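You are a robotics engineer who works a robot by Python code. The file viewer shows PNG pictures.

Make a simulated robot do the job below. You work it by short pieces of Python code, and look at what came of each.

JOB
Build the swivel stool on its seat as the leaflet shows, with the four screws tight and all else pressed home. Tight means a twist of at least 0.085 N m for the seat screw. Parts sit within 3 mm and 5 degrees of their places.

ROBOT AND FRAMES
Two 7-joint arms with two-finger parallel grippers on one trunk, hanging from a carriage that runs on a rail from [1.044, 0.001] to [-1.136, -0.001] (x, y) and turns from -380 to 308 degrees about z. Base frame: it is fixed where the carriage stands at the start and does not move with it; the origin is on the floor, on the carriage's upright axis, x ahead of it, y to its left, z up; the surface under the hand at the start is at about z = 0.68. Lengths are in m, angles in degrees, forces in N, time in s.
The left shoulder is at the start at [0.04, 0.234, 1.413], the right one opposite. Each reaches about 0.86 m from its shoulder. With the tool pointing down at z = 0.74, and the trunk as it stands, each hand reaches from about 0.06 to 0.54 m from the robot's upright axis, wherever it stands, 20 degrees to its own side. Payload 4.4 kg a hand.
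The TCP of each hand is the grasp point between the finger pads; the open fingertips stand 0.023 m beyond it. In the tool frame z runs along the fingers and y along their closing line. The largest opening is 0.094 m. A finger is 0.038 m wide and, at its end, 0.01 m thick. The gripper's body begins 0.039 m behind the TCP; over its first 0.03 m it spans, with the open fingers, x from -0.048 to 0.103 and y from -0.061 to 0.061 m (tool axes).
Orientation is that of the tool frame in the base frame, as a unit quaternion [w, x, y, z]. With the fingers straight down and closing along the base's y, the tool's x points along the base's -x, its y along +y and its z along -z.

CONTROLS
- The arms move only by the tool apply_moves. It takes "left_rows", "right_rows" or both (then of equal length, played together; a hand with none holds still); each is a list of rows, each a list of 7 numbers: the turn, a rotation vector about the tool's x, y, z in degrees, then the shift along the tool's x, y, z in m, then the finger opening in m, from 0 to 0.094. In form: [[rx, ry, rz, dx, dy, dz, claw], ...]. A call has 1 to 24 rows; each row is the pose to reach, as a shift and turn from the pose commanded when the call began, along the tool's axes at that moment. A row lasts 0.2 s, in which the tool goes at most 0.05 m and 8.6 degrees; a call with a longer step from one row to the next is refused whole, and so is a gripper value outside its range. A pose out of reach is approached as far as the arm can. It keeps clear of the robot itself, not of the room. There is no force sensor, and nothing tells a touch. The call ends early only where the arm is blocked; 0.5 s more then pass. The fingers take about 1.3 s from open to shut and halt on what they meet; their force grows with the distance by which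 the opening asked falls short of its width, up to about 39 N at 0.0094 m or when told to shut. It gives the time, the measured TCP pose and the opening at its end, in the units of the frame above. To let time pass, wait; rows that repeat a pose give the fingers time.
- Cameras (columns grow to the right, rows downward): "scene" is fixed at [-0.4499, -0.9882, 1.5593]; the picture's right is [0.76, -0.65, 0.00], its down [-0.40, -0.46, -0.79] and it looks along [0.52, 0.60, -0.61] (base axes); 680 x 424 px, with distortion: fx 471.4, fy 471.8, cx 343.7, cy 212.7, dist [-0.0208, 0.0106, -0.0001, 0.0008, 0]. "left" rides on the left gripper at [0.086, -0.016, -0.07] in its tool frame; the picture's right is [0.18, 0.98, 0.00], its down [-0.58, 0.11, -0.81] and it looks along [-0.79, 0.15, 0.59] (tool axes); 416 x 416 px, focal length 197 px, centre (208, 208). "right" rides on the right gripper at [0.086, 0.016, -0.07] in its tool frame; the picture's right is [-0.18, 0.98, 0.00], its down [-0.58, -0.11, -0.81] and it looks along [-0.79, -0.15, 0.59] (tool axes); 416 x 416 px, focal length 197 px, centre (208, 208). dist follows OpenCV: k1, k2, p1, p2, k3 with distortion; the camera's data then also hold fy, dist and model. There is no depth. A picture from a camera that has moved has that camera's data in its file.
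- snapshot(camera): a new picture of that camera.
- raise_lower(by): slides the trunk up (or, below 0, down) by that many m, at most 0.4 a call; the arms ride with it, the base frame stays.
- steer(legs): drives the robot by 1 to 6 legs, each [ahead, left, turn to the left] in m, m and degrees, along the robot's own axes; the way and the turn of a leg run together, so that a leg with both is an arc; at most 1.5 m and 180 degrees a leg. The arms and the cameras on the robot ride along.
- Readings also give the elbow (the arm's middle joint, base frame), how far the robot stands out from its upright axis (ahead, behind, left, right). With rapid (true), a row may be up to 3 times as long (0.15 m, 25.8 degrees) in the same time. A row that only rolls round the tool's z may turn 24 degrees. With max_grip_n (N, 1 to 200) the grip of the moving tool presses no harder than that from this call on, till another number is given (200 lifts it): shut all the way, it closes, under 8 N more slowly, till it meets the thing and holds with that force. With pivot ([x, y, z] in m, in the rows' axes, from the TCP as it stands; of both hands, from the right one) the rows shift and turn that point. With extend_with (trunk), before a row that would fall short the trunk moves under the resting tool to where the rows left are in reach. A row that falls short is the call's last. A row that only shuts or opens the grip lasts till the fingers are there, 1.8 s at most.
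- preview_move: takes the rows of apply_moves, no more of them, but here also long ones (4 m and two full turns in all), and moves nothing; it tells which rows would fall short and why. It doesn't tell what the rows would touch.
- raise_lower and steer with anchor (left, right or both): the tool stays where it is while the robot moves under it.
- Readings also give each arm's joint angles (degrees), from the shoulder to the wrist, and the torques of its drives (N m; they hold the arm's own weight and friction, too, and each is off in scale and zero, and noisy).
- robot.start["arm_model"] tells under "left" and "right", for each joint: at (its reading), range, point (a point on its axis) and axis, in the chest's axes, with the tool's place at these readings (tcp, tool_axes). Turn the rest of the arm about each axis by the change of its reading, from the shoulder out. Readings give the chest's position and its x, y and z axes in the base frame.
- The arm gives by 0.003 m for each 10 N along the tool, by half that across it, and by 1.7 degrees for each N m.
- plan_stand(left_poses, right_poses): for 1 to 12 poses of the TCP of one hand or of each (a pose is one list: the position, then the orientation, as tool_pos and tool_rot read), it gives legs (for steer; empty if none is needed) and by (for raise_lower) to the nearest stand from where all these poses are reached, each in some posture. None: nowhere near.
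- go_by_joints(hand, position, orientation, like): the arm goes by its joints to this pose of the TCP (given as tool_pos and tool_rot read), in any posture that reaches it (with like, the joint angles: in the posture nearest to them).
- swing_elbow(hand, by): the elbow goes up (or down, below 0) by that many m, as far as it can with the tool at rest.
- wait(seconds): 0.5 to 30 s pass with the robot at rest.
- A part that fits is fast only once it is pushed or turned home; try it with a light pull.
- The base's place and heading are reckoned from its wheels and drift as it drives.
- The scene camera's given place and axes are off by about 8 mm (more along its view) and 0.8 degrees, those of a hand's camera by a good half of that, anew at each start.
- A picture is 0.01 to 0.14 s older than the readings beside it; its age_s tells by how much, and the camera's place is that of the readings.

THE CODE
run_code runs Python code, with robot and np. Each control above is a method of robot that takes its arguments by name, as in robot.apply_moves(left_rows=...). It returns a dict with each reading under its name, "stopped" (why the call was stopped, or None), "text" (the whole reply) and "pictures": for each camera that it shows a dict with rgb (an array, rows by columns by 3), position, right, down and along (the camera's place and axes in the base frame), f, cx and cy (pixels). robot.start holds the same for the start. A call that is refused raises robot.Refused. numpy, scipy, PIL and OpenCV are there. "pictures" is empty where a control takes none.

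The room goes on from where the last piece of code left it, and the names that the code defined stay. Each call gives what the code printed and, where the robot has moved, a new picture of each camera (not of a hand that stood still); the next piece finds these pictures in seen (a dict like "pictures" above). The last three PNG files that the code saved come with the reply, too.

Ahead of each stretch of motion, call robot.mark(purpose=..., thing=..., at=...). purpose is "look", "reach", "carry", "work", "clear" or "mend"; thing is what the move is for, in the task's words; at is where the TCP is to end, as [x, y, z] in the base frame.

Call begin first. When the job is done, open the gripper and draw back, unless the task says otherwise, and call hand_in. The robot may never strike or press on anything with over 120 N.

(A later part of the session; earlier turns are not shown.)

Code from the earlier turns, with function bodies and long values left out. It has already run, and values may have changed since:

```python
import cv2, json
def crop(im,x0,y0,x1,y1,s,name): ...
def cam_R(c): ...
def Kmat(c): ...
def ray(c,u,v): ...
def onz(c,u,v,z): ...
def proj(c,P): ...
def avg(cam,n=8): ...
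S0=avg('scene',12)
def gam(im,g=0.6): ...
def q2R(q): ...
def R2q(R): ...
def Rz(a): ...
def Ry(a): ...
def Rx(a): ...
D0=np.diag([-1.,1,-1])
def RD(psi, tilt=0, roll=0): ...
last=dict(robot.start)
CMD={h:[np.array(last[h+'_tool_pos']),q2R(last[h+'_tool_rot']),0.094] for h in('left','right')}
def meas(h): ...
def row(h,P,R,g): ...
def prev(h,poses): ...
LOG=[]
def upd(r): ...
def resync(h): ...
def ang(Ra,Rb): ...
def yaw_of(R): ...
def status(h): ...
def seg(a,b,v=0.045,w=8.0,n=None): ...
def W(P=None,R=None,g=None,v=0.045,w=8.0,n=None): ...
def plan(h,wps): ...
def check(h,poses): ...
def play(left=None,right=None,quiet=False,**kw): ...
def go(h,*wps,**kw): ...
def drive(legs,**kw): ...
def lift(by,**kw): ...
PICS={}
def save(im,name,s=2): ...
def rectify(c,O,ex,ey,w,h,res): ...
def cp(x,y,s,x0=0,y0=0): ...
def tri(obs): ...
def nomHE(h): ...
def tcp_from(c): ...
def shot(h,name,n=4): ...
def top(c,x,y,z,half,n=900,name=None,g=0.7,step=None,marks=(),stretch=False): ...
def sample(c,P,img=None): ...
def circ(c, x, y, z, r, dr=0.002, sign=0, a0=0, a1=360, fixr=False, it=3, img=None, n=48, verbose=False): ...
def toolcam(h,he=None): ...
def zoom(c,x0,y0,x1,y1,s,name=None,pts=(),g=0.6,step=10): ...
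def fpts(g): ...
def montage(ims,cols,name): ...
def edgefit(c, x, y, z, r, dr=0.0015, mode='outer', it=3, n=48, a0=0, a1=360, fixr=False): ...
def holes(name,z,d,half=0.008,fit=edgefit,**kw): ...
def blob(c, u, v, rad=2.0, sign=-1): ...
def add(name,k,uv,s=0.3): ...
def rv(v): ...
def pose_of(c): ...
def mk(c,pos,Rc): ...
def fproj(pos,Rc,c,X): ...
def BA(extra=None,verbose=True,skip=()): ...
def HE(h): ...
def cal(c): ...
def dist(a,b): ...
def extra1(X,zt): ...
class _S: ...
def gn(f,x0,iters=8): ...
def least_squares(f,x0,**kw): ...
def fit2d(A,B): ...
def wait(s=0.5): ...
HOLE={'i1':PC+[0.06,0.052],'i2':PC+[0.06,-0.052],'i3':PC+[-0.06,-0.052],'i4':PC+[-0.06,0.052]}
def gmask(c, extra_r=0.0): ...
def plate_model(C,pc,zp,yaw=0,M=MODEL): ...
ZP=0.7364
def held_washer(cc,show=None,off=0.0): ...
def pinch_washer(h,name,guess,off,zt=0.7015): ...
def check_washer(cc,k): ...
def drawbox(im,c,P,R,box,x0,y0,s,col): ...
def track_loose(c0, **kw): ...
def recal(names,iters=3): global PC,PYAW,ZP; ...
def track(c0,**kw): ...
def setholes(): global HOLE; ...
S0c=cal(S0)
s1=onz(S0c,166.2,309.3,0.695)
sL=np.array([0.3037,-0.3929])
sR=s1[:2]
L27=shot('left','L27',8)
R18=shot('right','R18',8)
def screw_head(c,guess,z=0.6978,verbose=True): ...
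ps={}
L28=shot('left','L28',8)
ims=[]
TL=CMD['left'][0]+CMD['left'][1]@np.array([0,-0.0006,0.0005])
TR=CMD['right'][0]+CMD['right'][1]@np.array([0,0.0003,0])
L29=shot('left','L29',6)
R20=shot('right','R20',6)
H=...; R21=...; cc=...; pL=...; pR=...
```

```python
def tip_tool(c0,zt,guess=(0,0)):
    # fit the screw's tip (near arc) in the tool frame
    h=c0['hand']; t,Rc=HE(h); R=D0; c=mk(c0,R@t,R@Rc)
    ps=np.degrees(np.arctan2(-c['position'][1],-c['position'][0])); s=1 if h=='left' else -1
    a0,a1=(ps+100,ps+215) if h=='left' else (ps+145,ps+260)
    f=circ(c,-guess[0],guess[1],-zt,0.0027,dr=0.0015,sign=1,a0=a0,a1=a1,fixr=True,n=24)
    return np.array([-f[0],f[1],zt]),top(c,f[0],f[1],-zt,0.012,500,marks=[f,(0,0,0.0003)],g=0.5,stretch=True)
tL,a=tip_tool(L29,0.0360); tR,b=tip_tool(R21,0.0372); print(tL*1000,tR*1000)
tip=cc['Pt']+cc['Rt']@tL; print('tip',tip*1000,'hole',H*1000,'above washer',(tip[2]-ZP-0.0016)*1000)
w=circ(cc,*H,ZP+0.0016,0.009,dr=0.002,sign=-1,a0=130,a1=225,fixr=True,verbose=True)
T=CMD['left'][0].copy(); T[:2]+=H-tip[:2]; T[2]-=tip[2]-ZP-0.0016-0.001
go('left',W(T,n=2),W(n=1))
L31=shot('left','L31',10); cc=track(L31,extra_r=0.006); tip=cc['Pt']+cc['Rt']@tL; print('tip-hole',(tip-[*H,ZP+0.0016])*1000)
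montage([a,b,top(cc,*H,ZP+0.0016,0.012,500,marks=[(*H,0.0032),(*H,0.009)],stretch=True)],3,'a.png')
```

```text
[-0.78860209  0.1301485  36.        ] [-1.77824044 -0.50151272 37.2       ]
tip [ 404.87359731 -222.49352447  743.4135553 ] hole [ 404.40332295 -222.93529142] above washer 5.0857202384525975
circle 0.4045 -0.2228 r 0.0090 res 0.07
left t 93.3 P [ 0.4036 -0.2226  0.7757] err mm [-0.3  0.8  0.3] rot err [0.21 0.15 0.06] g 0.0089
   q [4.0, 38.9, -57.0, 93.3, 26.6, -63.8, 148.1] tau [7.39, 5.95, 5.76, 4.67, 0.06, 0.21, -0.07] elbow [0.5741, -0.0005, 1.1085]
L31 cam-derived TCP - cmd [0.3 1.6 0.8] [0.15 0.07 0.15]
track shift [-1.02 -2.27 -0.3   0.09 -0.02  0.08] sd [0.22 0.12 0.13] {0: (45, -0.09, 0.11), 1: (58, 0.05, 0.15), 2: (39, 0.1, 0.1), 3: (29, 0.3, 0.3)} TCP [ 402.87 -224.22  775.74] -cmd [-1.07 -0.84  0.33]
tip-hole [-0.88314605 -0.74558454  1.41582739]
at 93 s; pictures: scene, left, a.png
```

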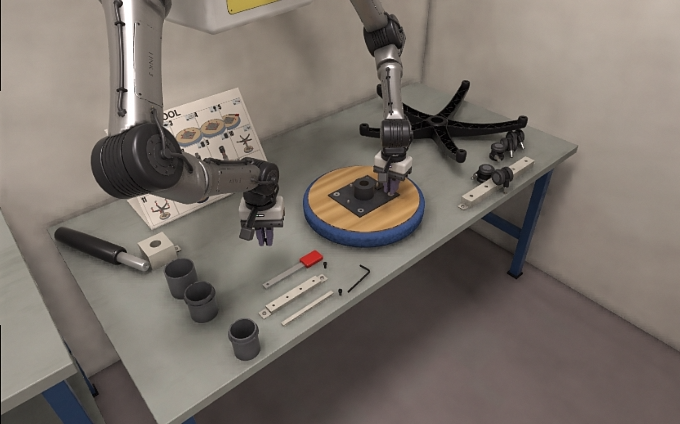

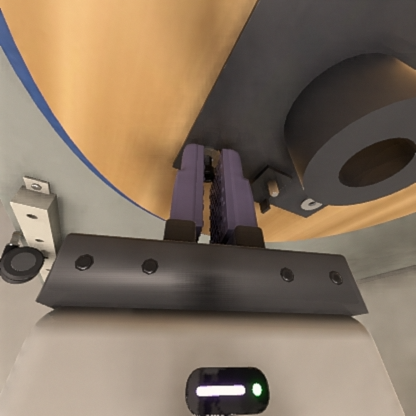

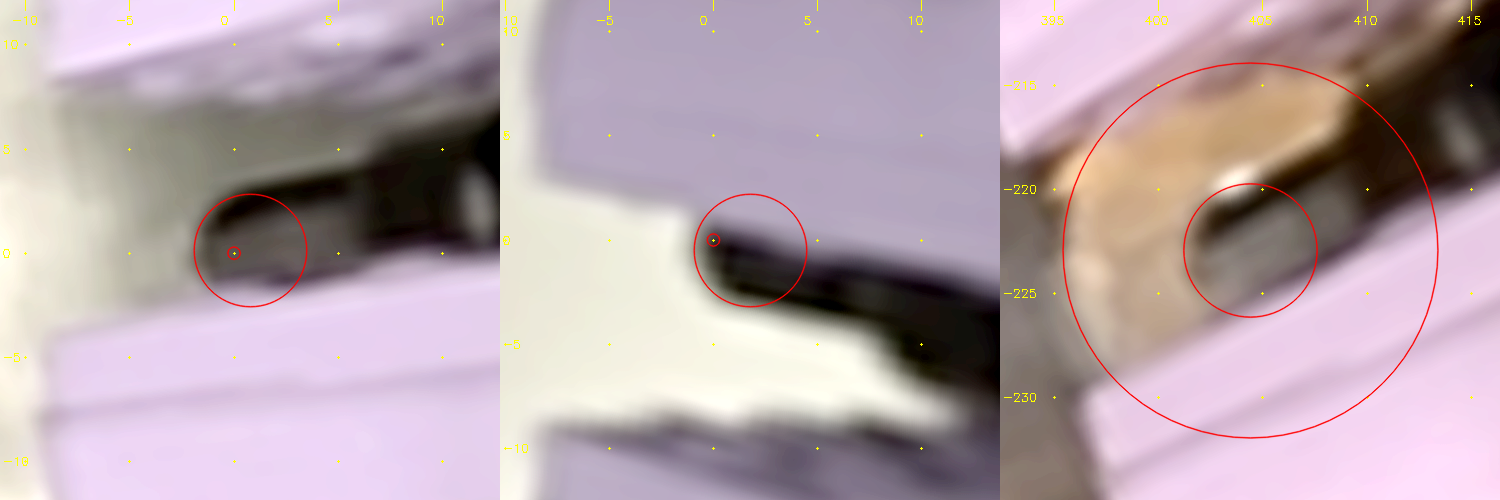

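```python
tL=np.array([-0.0003,0.0001,0.0360]); tip=cc['Pt']+cc['Rt']@tL
T=CMD['left'][0].copy(); T[:2]+=H-tip[:2]; T[2]-=0.0005
go('left',W(T,n=1),W(n=1))
L32=shot('left','L32',10); cc=track(L32,extra_r=0.006); tip=cc['Pt']+cc['Rt']@tL; print('tip-hole',(tip-[*H,ZP+0.0016])*1000)
if np.linalg.norm(tip[:2]-H)<0.0005:
    robot.mark(purpose='work',thing='seat screw',at=[*H,0.767])
    T[:2]+=H-tip[:2]
    go('left',W(T+[0,0,-0.0085],v=0.002))
    L33=shot('left','L33',10); cc=track(L33,extra_r=0.006); tip=cc['Pt']+cc['Rt']@tL; print('tip-hole',(tip-[*H,ZP+0.0016])*1000)
    montage([zoom(c,175,130,235,200,10,g=0.5) for c in(L32,L33)],2,'a.png')
```

```text
left t 94.1 P [ 0.4059 -0.2226  0.7744] err mm [ 0.6 -0.1 -0.5] rot err [0.21 0.15 0.06] g 0.0089
   q [3.9, 39.0, -56.9, 93.1, 26.6, -63.6, 147.9] tau [7.2, 5.7, 5.77, 4.56, -0.1, 0.18, 0.04] elbow [0.5741, -0.0005, 1.1085]
L32 cam-derived TCP - cmd [-1.9 -0.9  0.6] [0.01 0.04 0.1 ]
track shift [-0.7  -0.83 -0.51  0.2  -0.02  0.07] sd [0.2  0.12 0.12] {0: (47, -0.09, 0.11), 1: (54, 0.0, 0.1), 2: (36, 0.05, 0.1), 3: (29, 0.3, 0.3)} TCP [ 403.88 -223.47  774.63] -cmd [-1.39 -1.02 -0.28]
tip-hole [-0.3233944  -0.15421905  0.30523286]
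left t 95.2 P [ 0.4035 -0.2208  0.7671] err mm [-2.1  1.5  0.7] rot err [0.21 0.15 0.06] g 0.0089
   q [3.9, 38.3, -57.0, 91.4, 26.5, -62.6, 147.4] tau [6.87, 6.23, 6.32, 3.56, -0.21, 0.35, 0.01] elbow [0.5686, 0.0007, 1.1045]
L33 cam-derived TCP - cmd [-1.7  0.5  1.5] [0.22 0.08 0.01]
track shift [ 0.52 -1.69 -0.51  0.03 -0.02  0.13] sd [0.22 0.11 0.1 ] {0: (41, -0.09, 0.11), 1: (51, 0.0, 0.1), 2: (31, 0.0, 0.1), 3: (29, 0.3, 0.3)} TCP [ 404.17 -222.79  767.08] -cmd [-1.42 -0.5   0.66]
tip-hole [-0.03040771  0.48663559 -7.24910851]
at 95 s; pictures: scene, left, a.png
```

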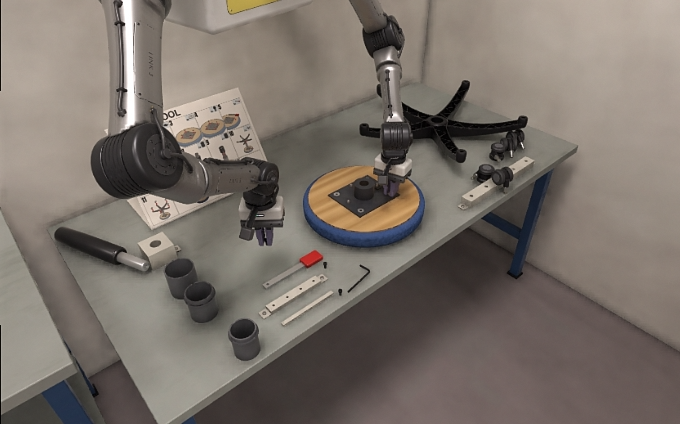

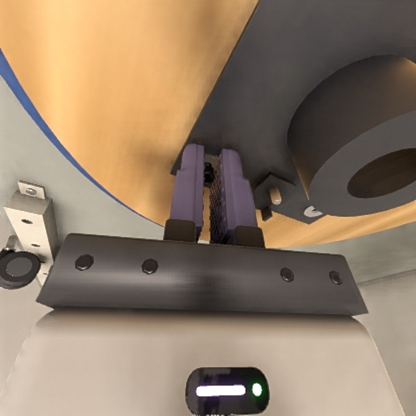

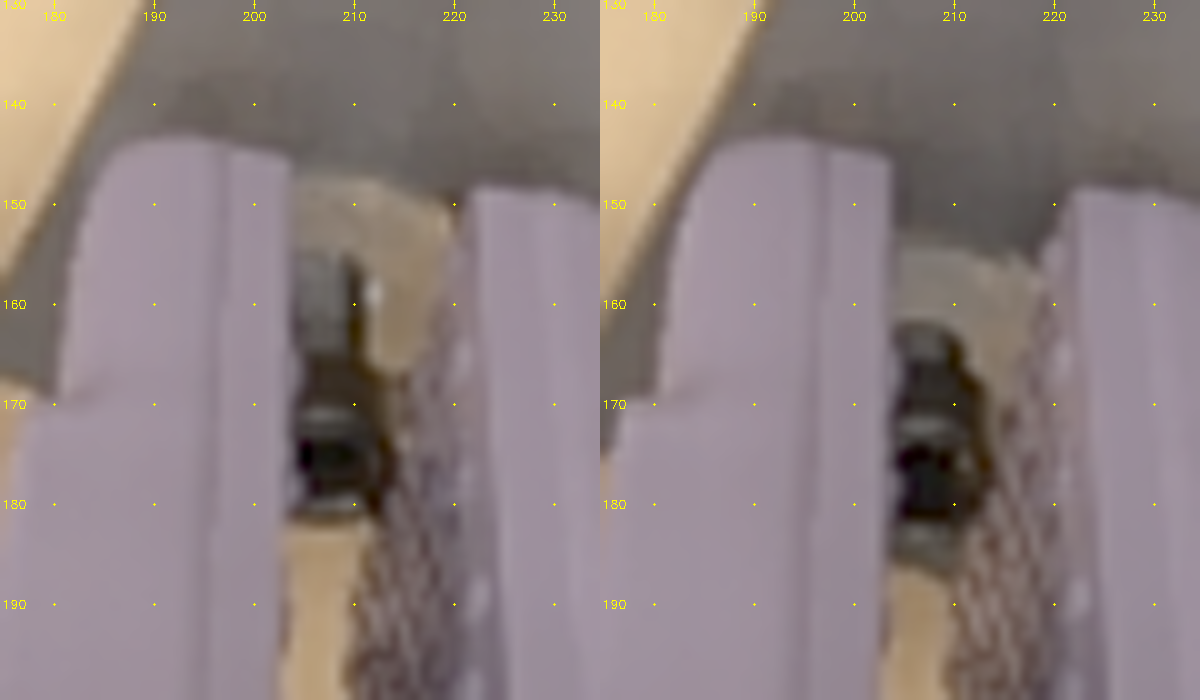

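```python
def roll(h,deg,dz=0.0,g=None,pre=(),post=(),step=23.9,**kw):
    # pre/post: rows (dz, g) before and after the turn; deg>0 is clockwise from above
    g=CMD[h][2] if g is None else g; n=int(np.ceil(abs(deg)/step)); rows=[]; z0=0
    for z0,gg in pre: rows.append([0,0,0,0,0,z0,gg])
    for i in range(1,n+1): rows.append([0,0,deg*i/n,0,0,z0+dz*i/n,g])
    for z,gg in post: rows.append([0,0,deg,0,0,z0+dz+z,gg])
    r=robot.apply_moves(**{h+'_rows':rows},**kw); upd(r)
    if r['stopped']:
        print('STOPPED',r['text']); resync(h); return False
    P,R,_=CMD[h]; CMD[h]=[P+R[:,2]*rows[-1][5],R@Rz(deg),rows[-1][6]]; status(h); return True
try: ok=roll('left',312,0.0008,pre=[(0.0008,0.0)])
except robot.Refused as e:
    print('refused',e); ok=roll('left',312,0.0,pre=[(0.0014,0.0)])
L34=shot('left','L34',10); cc=track(L34,extra_r=0.006); print('TCP-hole',(cc['Pt']-[*H,ZP])*1000)
montage([zoom(c,175,130,235,200,10,g=0.5) for c in(L33,L34)],2,'a.png')
```

```text
left t 98.7 P [ 0.4043 -0.221   0.7649] err mm [-1.3  1.3  0.1] rot err [-0.06  0.1   0.24] g 0.0088
   q [48.0, 37.3, -125.6, 91.2, 33.6, -41.2, -120.4] tau [12.32, 4.46, 4.36, 0.83, 0.0, -0.25, -0.02] elbow [0.5966, -0.1802, 1.1908]
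L34 cam-derived TCP - cmd [-1.3  0.6  2. ] [-0.21 -0.02  0.33]
track shift [-0.07 -0.8  -0.46 -0.01  0.21  0.13] sd [0.24 0.13 0.15] {0: (88, -0.0, 0.01), 1: (35, 0.0, 0.1), 2: (15, 0.1, 0.1), 3: (23, 0.3, 0.3)} TCP [ 403.8  -222.11  765.3 ] -cmd [-1.8   0.19  0.48]
TCP-hole [-0.60544543  0.82804927 28.57076378]
at 99 s; pictures: scene, left, a.png
```

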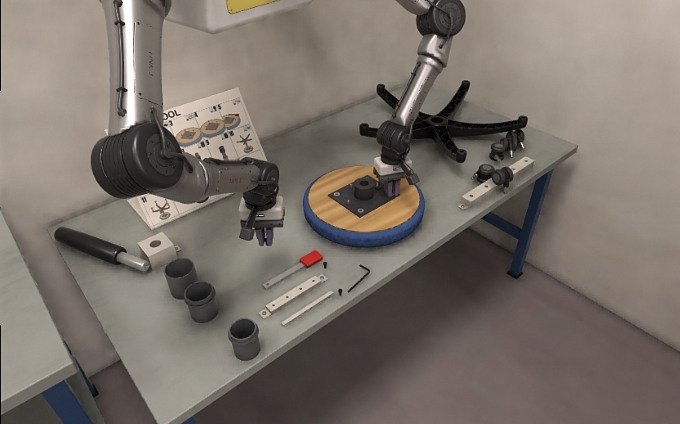

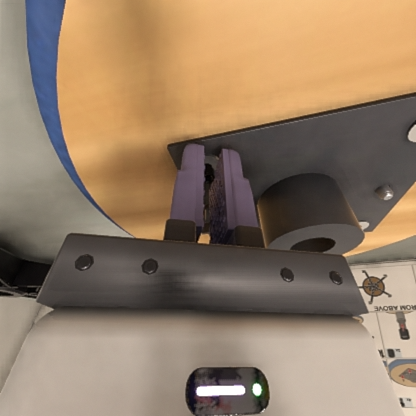

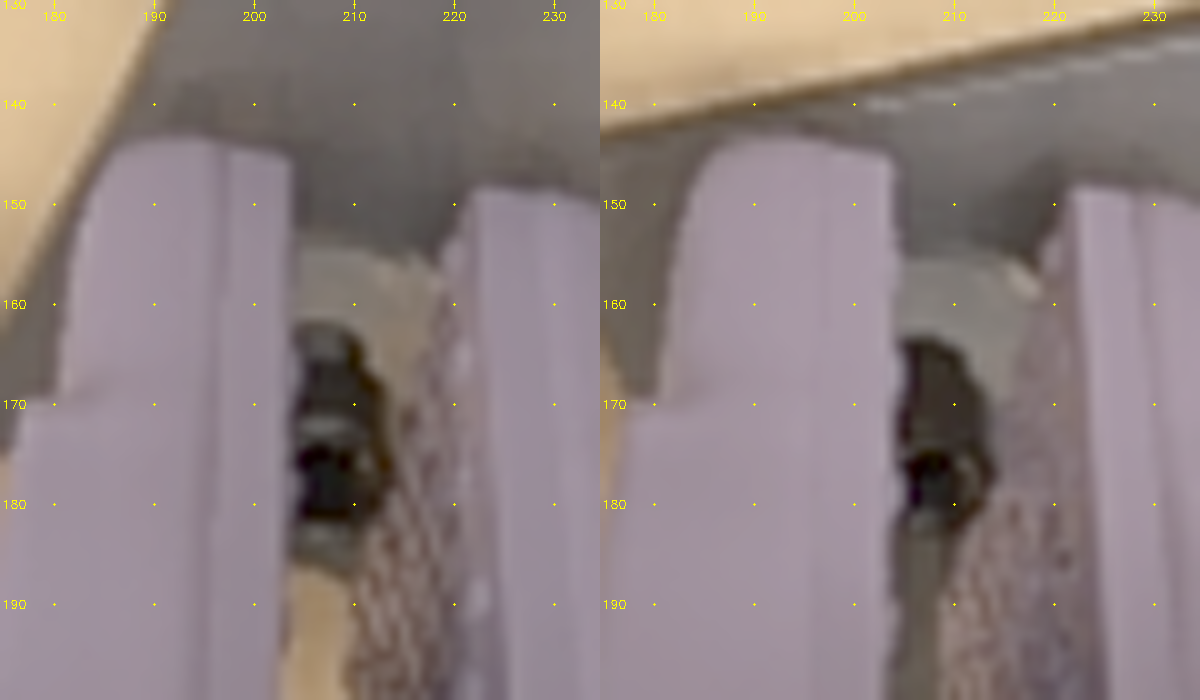

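```python
def allow(h): return last.get(h+" joints allow a turn about the tool's z of")
print(allow('left'))
def head_height(cc,k,zg,show=None):
    # height of the head's top over the washer, taking the screw to stand on the hole's axis
    Hh=HOLE[k]; z=ZP+0.0016+zg
    for i in range(2):
        f=screw_head(cc,Hh,z,False); v=Hh-cc['position'][:2]; dd=np.linalg.norm(v); v/=dd
        e=(f-Hh)@v; lat=np.cross(v,f-Hh); z+=e*(cc['position'][2]-z)/dd
    print('head top over washer %.2f mm, lateral %.2f'%((z-ZP-0.0016)*1000,lat*1000))
    return z-ZP-0.0016,top(cc,*Hh,z,0.014,450,marks=[(*Hh,0.0047)],g=0.5,stretch=True)
roll('left',-330,0.0,g=0.018,pre=[(-0.0003,0.018)])
print(allow('left'))
L35=shot('left','L35',10); cc=track(L35,extra_r=0.006); print('TCP-hole',(cc['Pt']-[*H,ZP])*1000)
hz,a=head_height(cc,'i2',0.0095); montage([a,zoom(L35,175,135,240,200,7,g=0.5)],2,'a.png')
```

```text
[70.0, -360.0]
left t 102.4 P [ 0.4064 -0.2209  0.7651] err mm [ 0.8  1.4 -0. ] rot err [0.07 0.14 0.47] g 0.0177
   q [-14.2, 17.0, -17.7, 90.8, 12.0, -72.2, 134.6] tau [4.51, 2.51, 4.22, 5.32, 0.19, 0.11, -0.07] elbow [0.4419, 0.0785, 1.0576]
[360.0, -70.0]
L35 cam-derived TCP - cmd [-0.4  1.2  0.9] [-0.02  0.22  0.65]
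track shift [-0.17 -1.3  -1.12  0.17  0.    0.02] sd [0.13 0.11 0.16] {0: (39, -0.1, 0.1), 1: (51, 0.1, 0.1), 2: (45, 0.1, 0.1), 3: (31, 0.4, 0.4)} TCP [ 405.6  -222.06  764.64] -cmd [ 0.    0.24 -0.47]
TCP-hole [ 1.1929141   0.87726904 27.9144282 ]
head top over washer 9.21 mm, lateral 0.80
at 102 s; pictures: scene, left, a.png
```

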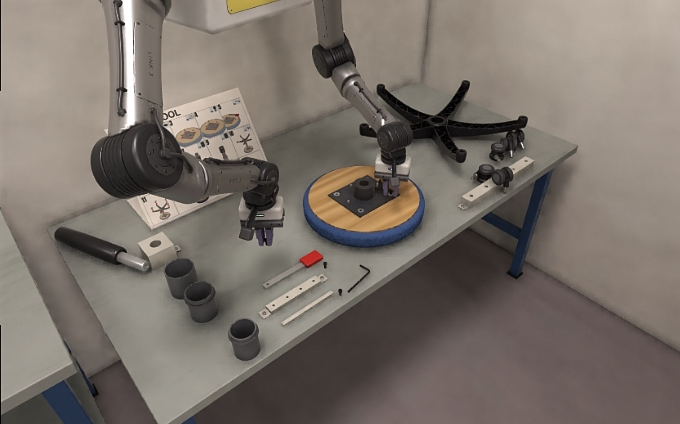

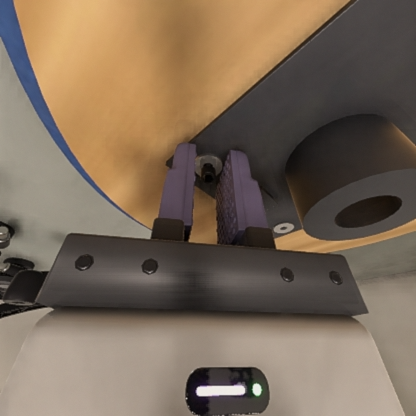

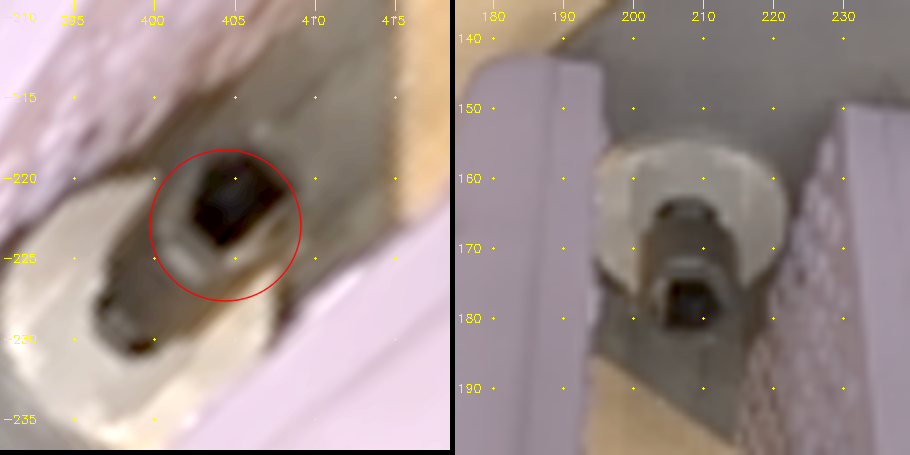

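```python
def circ3(x,y,z,r): th=np.linspace(0,2*np.pi,60); return np.stack([x+r*np.cos(th),y+r*np.sin(th),np.full(60,z)],1)
def overlay(cc,curves,box,s=14,g=0.5,stretch=True):
    x0,y0,x1,y1=box; im=cv2.resize(gam(cc['rgb'][y0:y1,x0:x1],g),None,fx=s,fy=s,interpolation=cv2.INTER_CUBIC)
    if stretch:
        lo,hi=np.percentile(im,[0.2,99.5]); im=np.clip((im.astype(float)-lo)/(hi-lo)*255,0,255).astype(np.uint8)
    for C in curves:
        uv=(proj(cc,C)-[x0,y0]+0.5)*s-0.5
        for u in uv[::2]: cv2.circle(im,(int(round(u[0])),int(round(u[1]))),1,(255,0,0),-1)
    return im
def screw_curves(Hh,gap,zw=None):
    zw=ZP+0.0018 if zw is None else zw
    return [circ3(*Hh,zw,0.009),circ3(*Hh,zw,0.0031),circ3(*Hh,zw+gap,0.005),circ3(*Hh,zw+gap+0.006,0.005),circ3(*Hh,zw+gap+0.006,0.0027)]
L35=shot('left','L35',24); cc=track(L35,extra_r=0.006)
ims=[overlay(cc,screw_curves(H,g),(192,150,226,190),11) for g in(0.003,0.004,0.005)]+[overlay(cc,[],(192,150,226,190),11)]
c=cal(L28); X=np.array([0.3038,-0.3924])
ims+=[overlay(c,[circ3(*X,0.6795,0.003),circ3(*X,0.6915,0.005),circ3(*X,0.6975,0.005),circ3(*X,0.6975,0.0027)],(190,148,224,188),11),overlay(c,[],(190,148,224,188),11)]
c33=track(L33,extra_r=0.006); c34=track(L34,extra_r=0.006)
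ims+=[overlay(c33,screw_curves(H,0.005),(192,150,226,190),11),overlay(c34,screw_curves(H,0.005),(192,150,226,190),11)]
montage(ims,4,'a.png')
```

```text
L35 cam-derived TCP - cmd [-0.4  1.2  0.9] [-0.02  0.22  0.65]
track shift [-0.18 -1.3  -1.11  0.17 -0.    0.02] sd [0.13 0.11 0.16] {0: (39, -0.1, 0.1), 1: (51, 0.1, 0.1), 2: (45, 0.1, 0.1), 3: (31, 0.4, 0.4)} TCP [ 405.59 -222.06  764.64] -cmd [-0.    0.24 -0.47]
track shift [ 0.52 -1.69 -0.51  0.03 -0.02  0.13] sd [0.22 0.11 0.1 ] {0: (41, -0.09, 0.11), 1: (51, 0.0, 0.1), 2: (31, 0.0, 0.1), 3: (29, 0.3, 0.3)} TCP [ 404.17 -222.79  767.08] -cmd [-1.42 -0.5   0.66]
track shift [-0.07 -0.8  -0.46 -0.01  0.21  0.13] sd [0.24 0.13 0.15] {0: (88, -0.0, 0.01), 1: (35, 0.0, 0.1), 2: (15, 0.1, 0.1), 3: (23, 0.3, 0.3)} TCP [ 403.8  -222.11  765.3 ] -cmd [-1.8   0.19  0.48]
at 102 s; pictures: a.png
```

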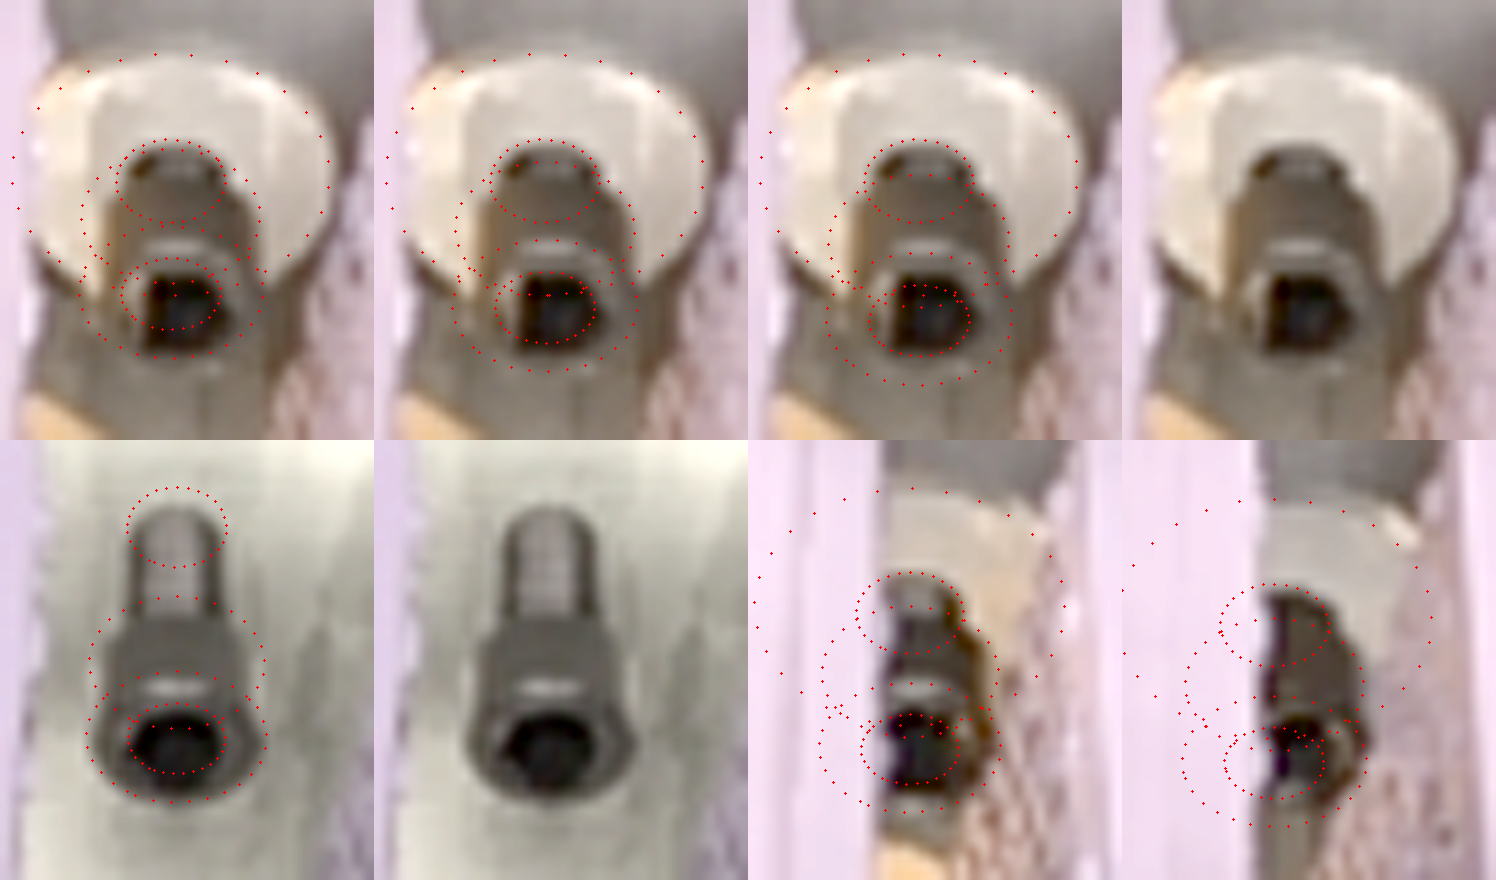

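```python
def highlight_gap(cc,k):
    # profile along the screw's near side; returns an overlay to read the depth from
    Hh=HOLE[k]; v=Hh-cc['position'][:2]; v/=np.linalg.norm(v); lat=np.array([-v[1],v[0]])
    zs=np.arange(0.0,0.0165,0.0001)
    Pp_=np.array([[[*(Hh+lat*l),ZP+0.0018+z] for l in(-0.001,0,0.001)] for z in zs]); I=sample(cc,Pp_).mean(1)
    return zs,I
def socket_z(cc,k,lo=0.003,hi=0.014):
    # height at which the darkest disc (the hex socket) lies on the hole's axis
    Hh=HOLE[k]; zs=np.arange(lo,hi,0.0001); g=np.array([(x,y) for x in np.arange(-2.4,2.5,0.4) for y in np.arange(-2.4,2.5,0.4) if x*x+y*y<5.8])/1000
    I=sample(cc,np.array([[[*(Hh+o),ZP+0.0018+z] for o in g] for z in zs])).mean(1); return zs[I.argmin()]
print('socket z',socket_z(cc,'i2')*1000)
def stroke(h,k,deg=360,dz=0.001,grip=20,back=True,tag='',shift=None):
    if shift is not None: go(h,W(CMD[h][0]+np.array(shift),n=1),quiet=True)
    if not roll(h,deg,dz,g=0.0,pre=[(0.0,0.0)],max_grip_n=grip): return None
    c1=track(shot(h,tag+'f',3),extra_r=0.006,quiet=True); print('   turned: TCP-hole',((c1['Pt']-[*HOLE[k],ZP])*1000).round(2),'J7 torque',last[h+'_joint torques'][6])
    if not back: return c1
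    if not roll(h,-deg,-dz,g=0.018,pre=[(0.0,0.018)]): return None
    c2=track(shot(h,tag+'b',10),extra_r=0.006,quiet=True); z=socket_z(c2,k); print('   open: TCP-hole',((c2['Pt']-[*HOLE[k],ZP])*1000).round(2),'socket z %.1f'%(z*1000),allow(h))
    return c2
def scr_view(cc,k,gap):
    u,v=proj(cc,[*HOLE[k],ZP+0.005])[0].astype(int); return overlay(cc,screw_curves(HOLE[k],gap),(u-17,v-19,u+17,v+21),11)
c2=stroke('left','i2',shift=(-0.0004,-0.0007,0),tag='i2_2'); c3=stroke('left','i2',tag='i2_3')
montage([scr_view(c2,'i2',0.003),scr_view(c3,'i2',0.002)],2,'a.png')
```

```text
socket z 10.799999999999986
left t 107.5 P [ 0.4049 -0.2221  0.7648] err mm [-0.3  0.9  0.7] rot err [ 0.25 -0.04  0.  ] g 0.0087
   q [52.2, 34.1, -133.2, 90.5, 33.7, -38.3, -144.5] tau [15.04, 2.38, 6.08, 0.94, -0.03, 0.22, -0.07] elbow [0.5851, -0.2034, 1.1979]
i2_2f cam-derived TCP - cmd [-1.1  0.2 -0.5] [ 0.15 -0.08  0.13]
   turned: TCP-hole [-0.28  0.22 26.6 ] J7 torque -0.07
left t 111.8 P [ 0.4055 -0.2236  0.7648] err mm [ 0.3 -0.6 -0.3] rot err [-0.14  0.07  0.25] g 0.0179
   q [-15.0, 13.4, -13.6, 90.6, 9.6, -72.8, 130.2] tau [4.16, 2.49, 3.41, 5.72, 0.03, 0.1, -0.04] elbow [0.4232, 0.0821, 1.0512]
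i2_2b cam-derived TCP - cmd [-0.8 -0.7  0.4] [-0.11  0.19  0.22]
   open: TCP-hole [-0.54 -1.21 27.58] socket z 8.6 [360.0, -70.0]
left t 116.3 P [ 0.4048 -0.2214  0.7638] err mm [-0.4  1.6 -0.3] rot err [0.04 0.25 0.11] g 0.0088
   q [51.5, 34.7, -132.1, 90.4, 33.7, -38.2, -145.6] tau [15.64, 4.36, 5.3, 1.81, 0.04, -0.24, 0.0] elbow [0.5848, -0.2016, 1.1977]
i2_3f cam-derived TCP - cmd [-2.6  1.4 -0.1] [0.08 0.19 0.01]
   turned: TCP-hole [-0.52  0.04 26.35] J7 torque 0.0
left t 120.6 P [ 0.4071 -0.2217  0.7656] err mm [1.9 1.3 0.5] rot err [0.04 0.25 0.11] g 0.0178
   q [-14.9, 13.7, -13.8, 90.4, 9.9, -72.8, 130.2] tau [4.23, 2.3, 3.1, 6.03, -0.02, 0.2, -0.09] elbow [0.4225, 0.0786, 1.0516]
i2_3b cam-derived TCP - cmd [ 1.3  0.4 -0.6] [0.03 0.27 0.14]
   open: TCP-hole [ 1.36 -0.3  27.48] socket z 8.0 [360.0, -70.0]
at 121 s; pictures: scene, a.png
```

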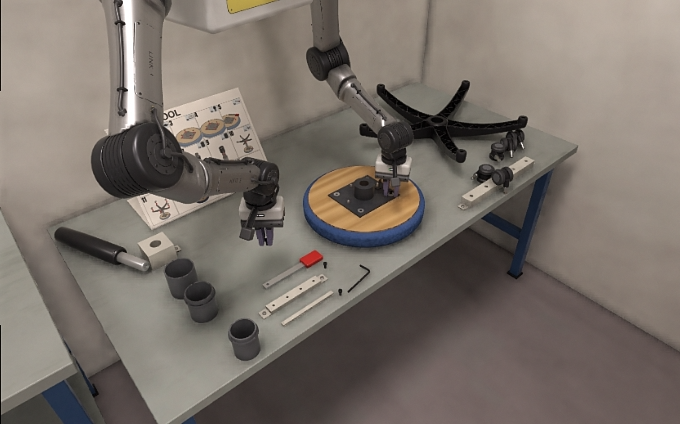

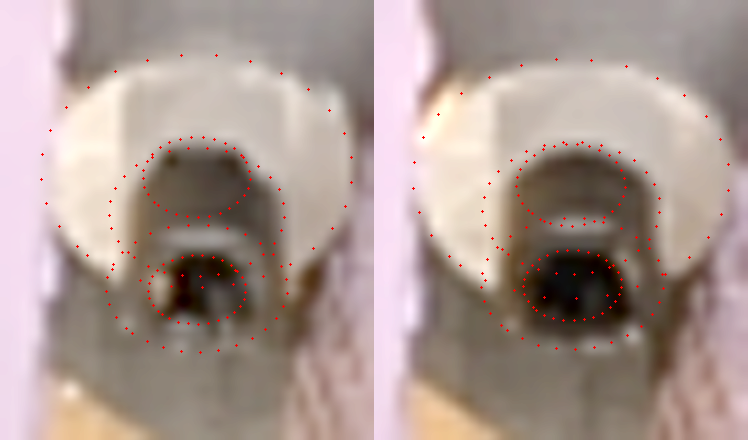

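```python
def top_edge(cc,k,lo=0.003,hi=0.013):
    Hh=HOLE[k]; v=Hh-cc['position'][:2]; a0=np.arctan2(-v[1],-v[0]); zs=np.arange(lo,hi,0.0001)
    I=sample(cc,np.array([[[Hh[0]+0.0043*np.cos(a),Hh[1]+0.0043*np.sin(a),ZP+0.0018+z] for a in a0+np.radians([-20,-10,0,10,20])] for z in zs])).mean(1)
    D=-np.gradient(I); return zs[D.argmax()]
for n in('L35','i2_2b','i2_3b'): print(n,top_edge(track(PICS[n],extra_r=0.006,quiet=True),'i2',0.005)*1000)
c4=stroke('left','i2',tag='i2_4'); print(top_edge(c4,'i2',0.004)*1000)
c5=stroke('left','i2',tag='i2_5'); print(top_edge(c5,'i2',0.004)*1000)
montage([scr_view(c4,'i2',0.001),scr_view(c5,'i2',0.0)],2,'a.png')
```

```text
L35 10.300000000000013
i2_2b 10.000000000000012
i2_3b 8.20000000000001
left t 125.0 P [ 0.4062 -0.2219  0.7644] err mm [1.  1.1 0.3] rot err [ 0.22  0.07 -0.11] g 0.0086
   q [51.9, 34.5, -132.8, 90.5, 34.0, -38.0, -145.4] tau [15.18, 4.12, 5.37, 0.57, -0.11, -0.16, -0.03] elbow [0.5867, -0.2018, 1.1991]
i2_4f cam-derived TCP - cmd [-1.2  1.3 -0.5] [ 0.29  0.21 -0.11]
   turned: TCP-hole [-0.15  0.17 26.42] J7 torque -0.03
left t 129.5 P [ 0.4054 -0.2217  0.7641] err mm [ 0.2  1.3 -1. ] rot err [0.   0.   0.11] g 0.0176
   q [-15.1, 13.4, -13.5, 90.7, 9.4, -72.9, 130.1] tau [4.25, 2.05, 2.92, 5.85, 0.13, 0.24, -0.1] elbow [0.4232, 0.0809, 1.0519]
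i2_4b cam-derived TCP - cmd [-0.7  0.4  0.5] [-0.15  0.    0.12]
   open: TCP-hole [ 1.42 -0.42 27.79] socket z 7.8 [360.0, -70.0]
8.200000000000012
left t 134.1 P [ 0.4038 -0.2219  0.7635] err mm [-1.4  1.1 -0.6] rot err [0.07 0.14 0.11] g 0.0087
   q [51.5, 34.6, -132.1, 90.4, 33.8, -38.4, -145.4] tau [15.74, 3.35, 6.03, 1.16, -0.18, 0.02, -0.04] elbow [0.5868, -0.2042, 1.1946]
i2_5f cam-derived TCP - cmd [-2.2  2.2  0.1] [0.15 0.18 0.23]
   turned: TCP-hole [-0.06  0.36 26.3 ] J7 torque -0.04
left t 138.5 P [ 0.4039 -0.223   0.7646] err mm [-1.3 -0.  -0.5] rot err [ 0.04 -0.11  0.  ] g 0.0178
   q [-14.9, 13.8, -14.2, 90.8, 9.7, -73.0, 130.7] tau [4.09, 2.41, 3.44, 5.64, -0.01, 0.21, -0.02] elbow [0.422, 0.0799, 1.0529]
i2_5b cam-derived TCP - cmd [-2.   0.9 -0.2] [0.02 0.03 0.18]
   open: TCP-hole [-0.09 -1.01 27.99] socket z 6.9 [360.0, -70.0]
7.500000000000009
at 139 s; pictures: scene, a.png
```

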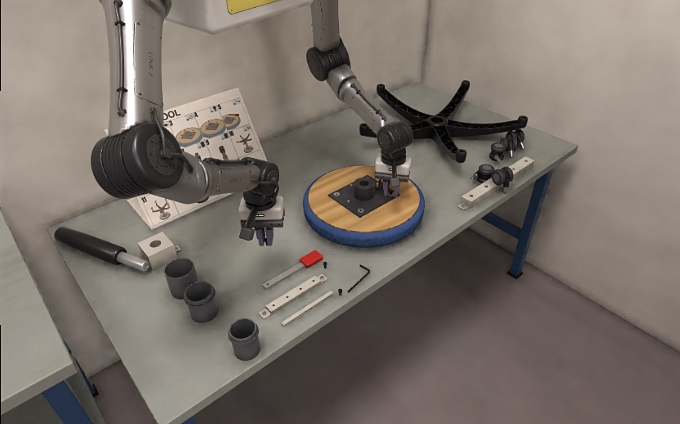

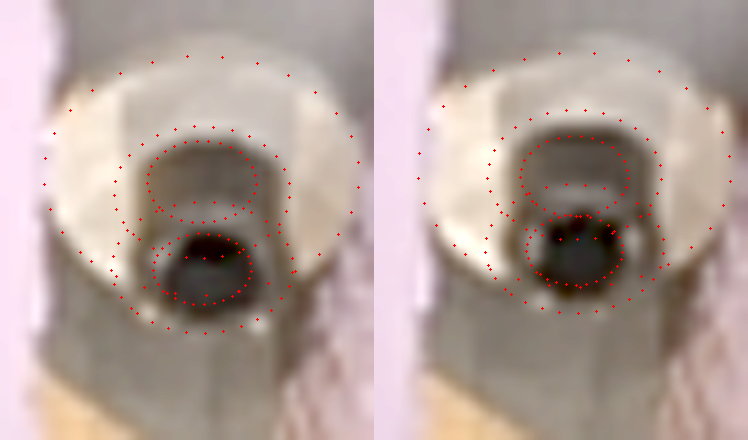

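```python
def tq(h,n=4):
    v=[last[h+'_joint torques'][6]]
    for i in range(n-1): wait(0.5); v.append(last[h+'_joint torques'][6])
    print('   J7',v,'mean %.3f'%np.mean(v)); return np.mean(v)
print('idle J7 so far',np.mean([l['left_joint torques'][6] for l in LOG if 'left_joint torques' in l]),np.std([l['left_joint torques'][6] for l in LOG if 'left_joint torques' in l]))
print('idle J7 right',np.mean([l['right_joint torques'][6] for l in LOG if 'right_joint torques' in l]),np.std([l['right_joint torques'][6] for l in LOG if 'right_joint torques' in l]))
roll('left',360,0.0007,g=0.0,pre=[(0.0,0.0)],max_grip_n=20); tq('left',3)
c1=track(shot('left','i2_6f',8),extra_r=0.006,quiet=True); print((c1['Pt']-[*H,ZP])*1000)
montage([scr_view(track(PICS['i2_5f'],extra_r=0.006,quiet=True),'i2',0.0),scr_view(c1,'i2',0.0)],2,'a.png')
```

```text
idle J7 so far -0.036034482758620694 0.05927550099185927
idle J7 right -0.06275862068965518 0.02544724789999323
left t 143.2 P [ 0.4038 -0.223   0.7635] err mm [-1.4 -0.  -0.9] rot err [0.11 0.04 0.11] g 0.0089
   q [51.2, 34.9, -131.5, 90.5, 33.8, -38.6, -145.9] tau [14.99, 4.49, 4.71, 1.38, -0.12, -0.41, -0.07] elbow [0.5847, -0.1972, 1.1952]
   J7 [-0.07, -0.04, -0.06] mean -0.057
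i2_6f cam-derived TCP - cmd [-1.4  1.   0.2] [ 0.07  0.29 -0.01]
[-0.93183365 -0.28428415 26.86702439]
at 144 s; pictures: scene, left, a.png
```

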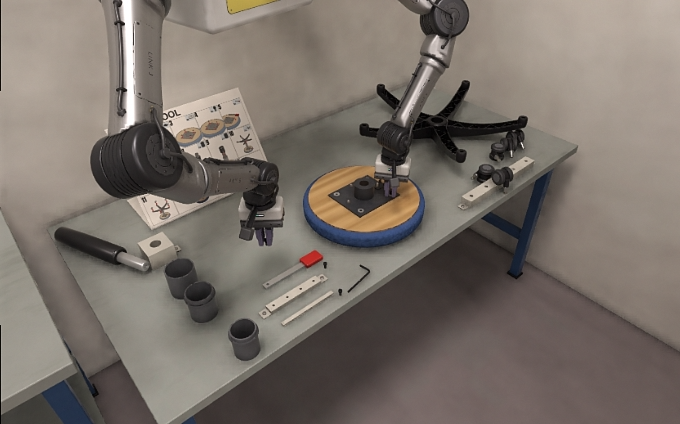

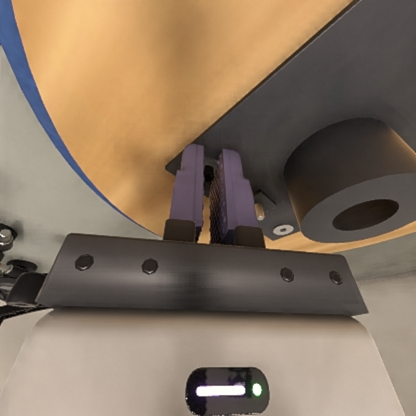

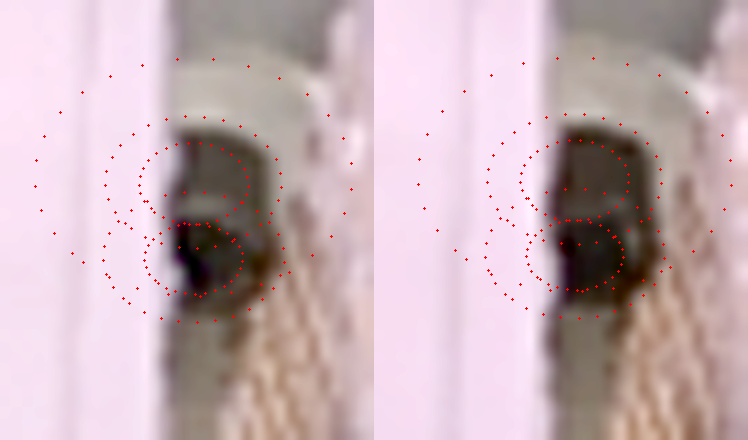

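```python
def head_view(cc,k,z=0.006):
    return top(cc,*HOLE[k],ZP+0.0018+z,0.008,360,g=0.45,stretch=True,step=1)
go('left',W(g=0.018,n=1),quiet=True)
cA=track(shot('left','i2_A',16),extra_r=0.006,quiet=True)
roll('left',-90,0.0,g=0.018)
roll('left',90,0.0,g=0.0,pre=[(0.0,0.0)],max_grip_n=200)
go('left',W(g=0.018,n=1),quiet=True)
cB=track(shot('left','i2_B',16),extra_r=0.006,quiet=True)
montage([head_view(c,'i2') for c in(c5,cA,cB)]+[scr_view(c,'i2',0.0) for c in(c5,cA,cB)],3,'a.png')
```

```text
i2_A cam-derived TCP - cmd [-1.6 -0.7 -0.7] [-0.42 -0.07 -0.02]
left t 146.3 P [ 0.4059 -0.2201  0.7642] err mm [ 0.7  2.9 -0.2] rot err [0.31 0.1  0.25] g 0.0182
   q [31.8, 42.4, -99.9, 90.5, 34.0, -49.5, -79.2] tau [12.17, 6.24, 5.86, 3.04, 0.02, 0.15, 0.01] elbow [0.6073, -0.1105, 1.1599]
left t 148.2 P [ 0.4053 -0.2217  0.7636] err mm [ 0.1  1.3 -0.8] rot err [-0.14  0.07  0.  ] g 0.0085
   q [51.4, 34.9, -131.9, 90.7, 33.2, -38.5, -145.3] tau [14.61, 4.76, 5.87, 1.97, -0.08, -0.08, -0.16] elbow [0.5866, -0.1973, 1.1967]
i2_B cam-derived TCP - cmd [-0.8  1.3 -0.3] [-0.21  0.17  0.07]
at 149 s; pictures: scene, left, a.png
```

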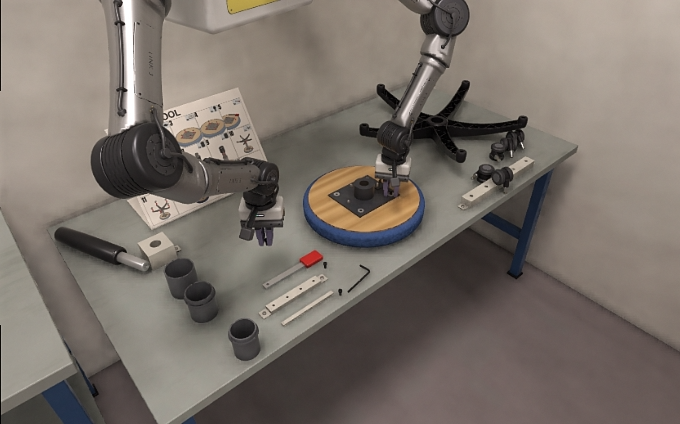

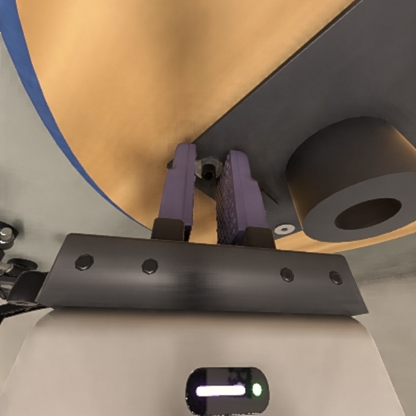

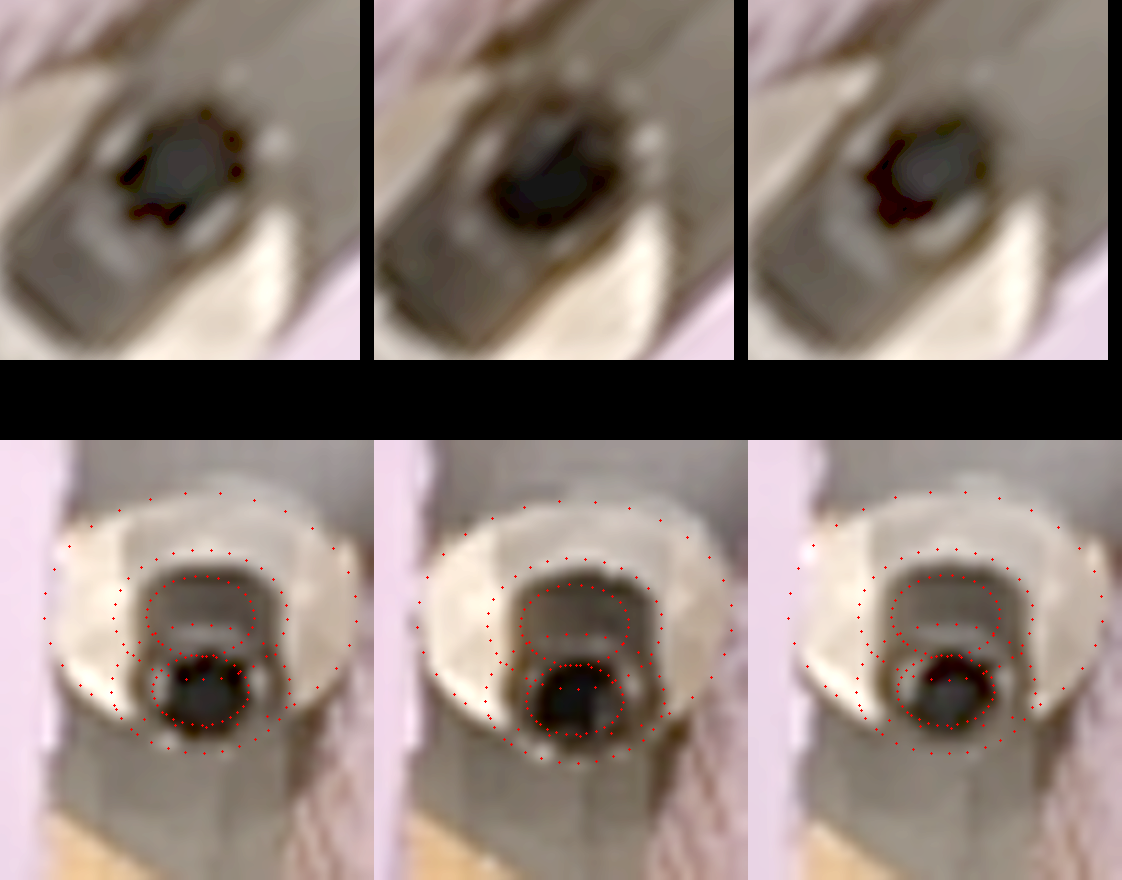

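```python
roll('left',-90,0.0,g=0.018)
roll('left',90,0.0,g=0.0,pre=[(0.0,0.0)],max_grip_n=200); tq('left',2)
go('left',W(g=0.018,n=1),quiet=True)
cC=track(shot('left','i2_C',16),extra_r=0.006,quiet=True)
montage([head_view(c,'i2') for c in(cA,cB,cC)]+[scr_view(c,'i2',0.0) for c in(cA,cB,cC)],3,'a.png')
```

```text
left t 150.4 P [ 0.4049 -0.2221  0.7633] err mm [-0.3  0.9 -1.1] rot err [0.31 0.1  0.15] g 0.0175
   q [32.0, 42.3, -100.3, 90.4, 33.9, -49.4, -79.1] tau [11.2, 6.63, 5.85, 3.26, -0.03, 0.06, -0.06] elbow [0.6045, -0.1099, 1.158]
left t 152.2 P [ 0.4039 -0.222   0.7637] err mm [-1.3  1.  -0.7] rot err [-0.07  0.22  0.  ] g 0.0088
   q [50.6, 35.4, -130.5, 90.5, 33.7, -38.8, -146.7] tau [13.84, 4.39, 5.88, 0.79, -0.24, -0.28, -0.08] elbow [0.5876, -0.1949, 1.192]
   J7 [-0.08, 0.17] mean 0.045
i2_C cam-derived TCP - cmd [-1.3  1.5  0.4] [-0.06  0.22  0.25]
at 154 s; pictures: scene, a.png
```

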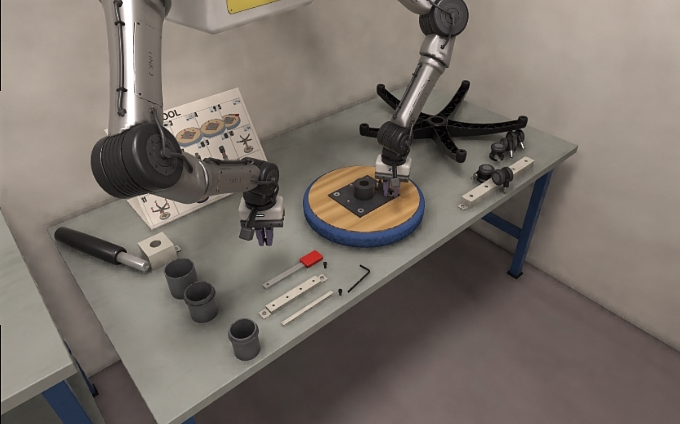

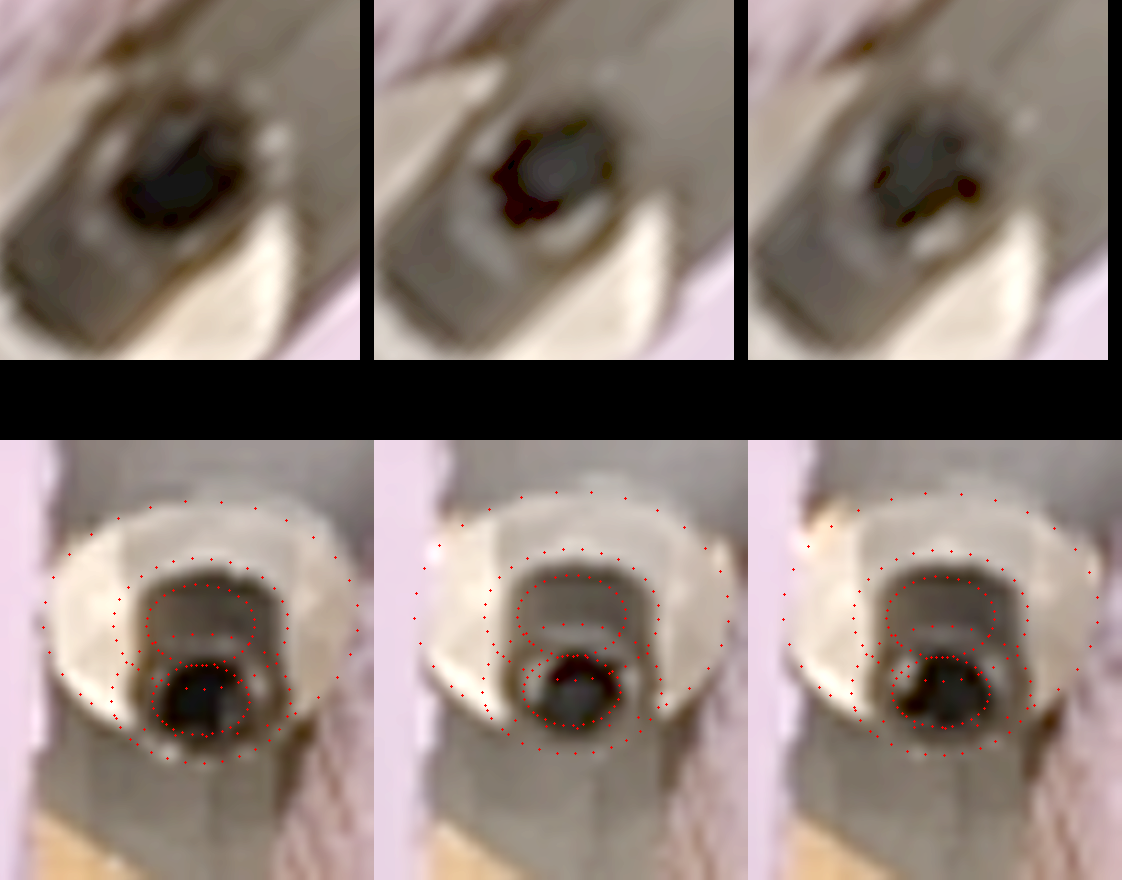

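```python
go('left',W(g=0.0,n=1),max_grip_n=6)
c0_=track(shot('left','p0',4),extra_r=0.006,quiet=True); t0_=np.array(last['left_joint torques'])
T=CMD['left'][0].copy()
go('left',W(T+[0,0,0.0045],n=1))
c1_=track(shot('left','p1',4),extra_r=0.006,quiet=True); t1_=np.array(last['left_joint torques'])
print('TCP rise over the plate, mm',((c1_['Pt']-c0_['Pt'])*1000).round(2),'torque change',(t1_-t0_).round(2))
```

```text
left t 154.5 P [ 0.4032 -0.2214  0.7634] err mm [-2.   1.6 -1. ] rot err [0.15 0.29 0.11] g 0.0092
   q [50.7, 35.4, -130.5, 90.5, 33.9, -38.7, -146.9] tau [15.55, 4.3, 6.13, 1.32, -0.11, -0.05, -0.08] elbow [0.5927, -0.1931, 1.1934]
p0 cam-derived TCP - cmd [-2.1  2.  -0.9] [0.08 0.26 0.2 ]
left t 155.1 P [ 0.4043 -0.2215  0.7671] err mm [-0.9  1.5 -1.8] rot err [0.18 0.18 0.11] g 0.0087
   q [50.9, 35.5, -130.5, 91.0, 34.0, -39.1, -146.8] tau [16.87, 3.98, 7.22, 3.13, -0.2, 0.1, 0.03] elbow [0.5882, -0.1959, 1.1981]
p1 cam-derived TCP - cmd [-2.4  1.6 -2.2] [0.13 0.22 0.16]
TCP rise over the plate, mm [-0.15  0.02  2.26] torque change [ 1.32 -0.32  1.09  1.81 -0.09  0.15  0.11]
at 155 s; pictures: scene, left
```

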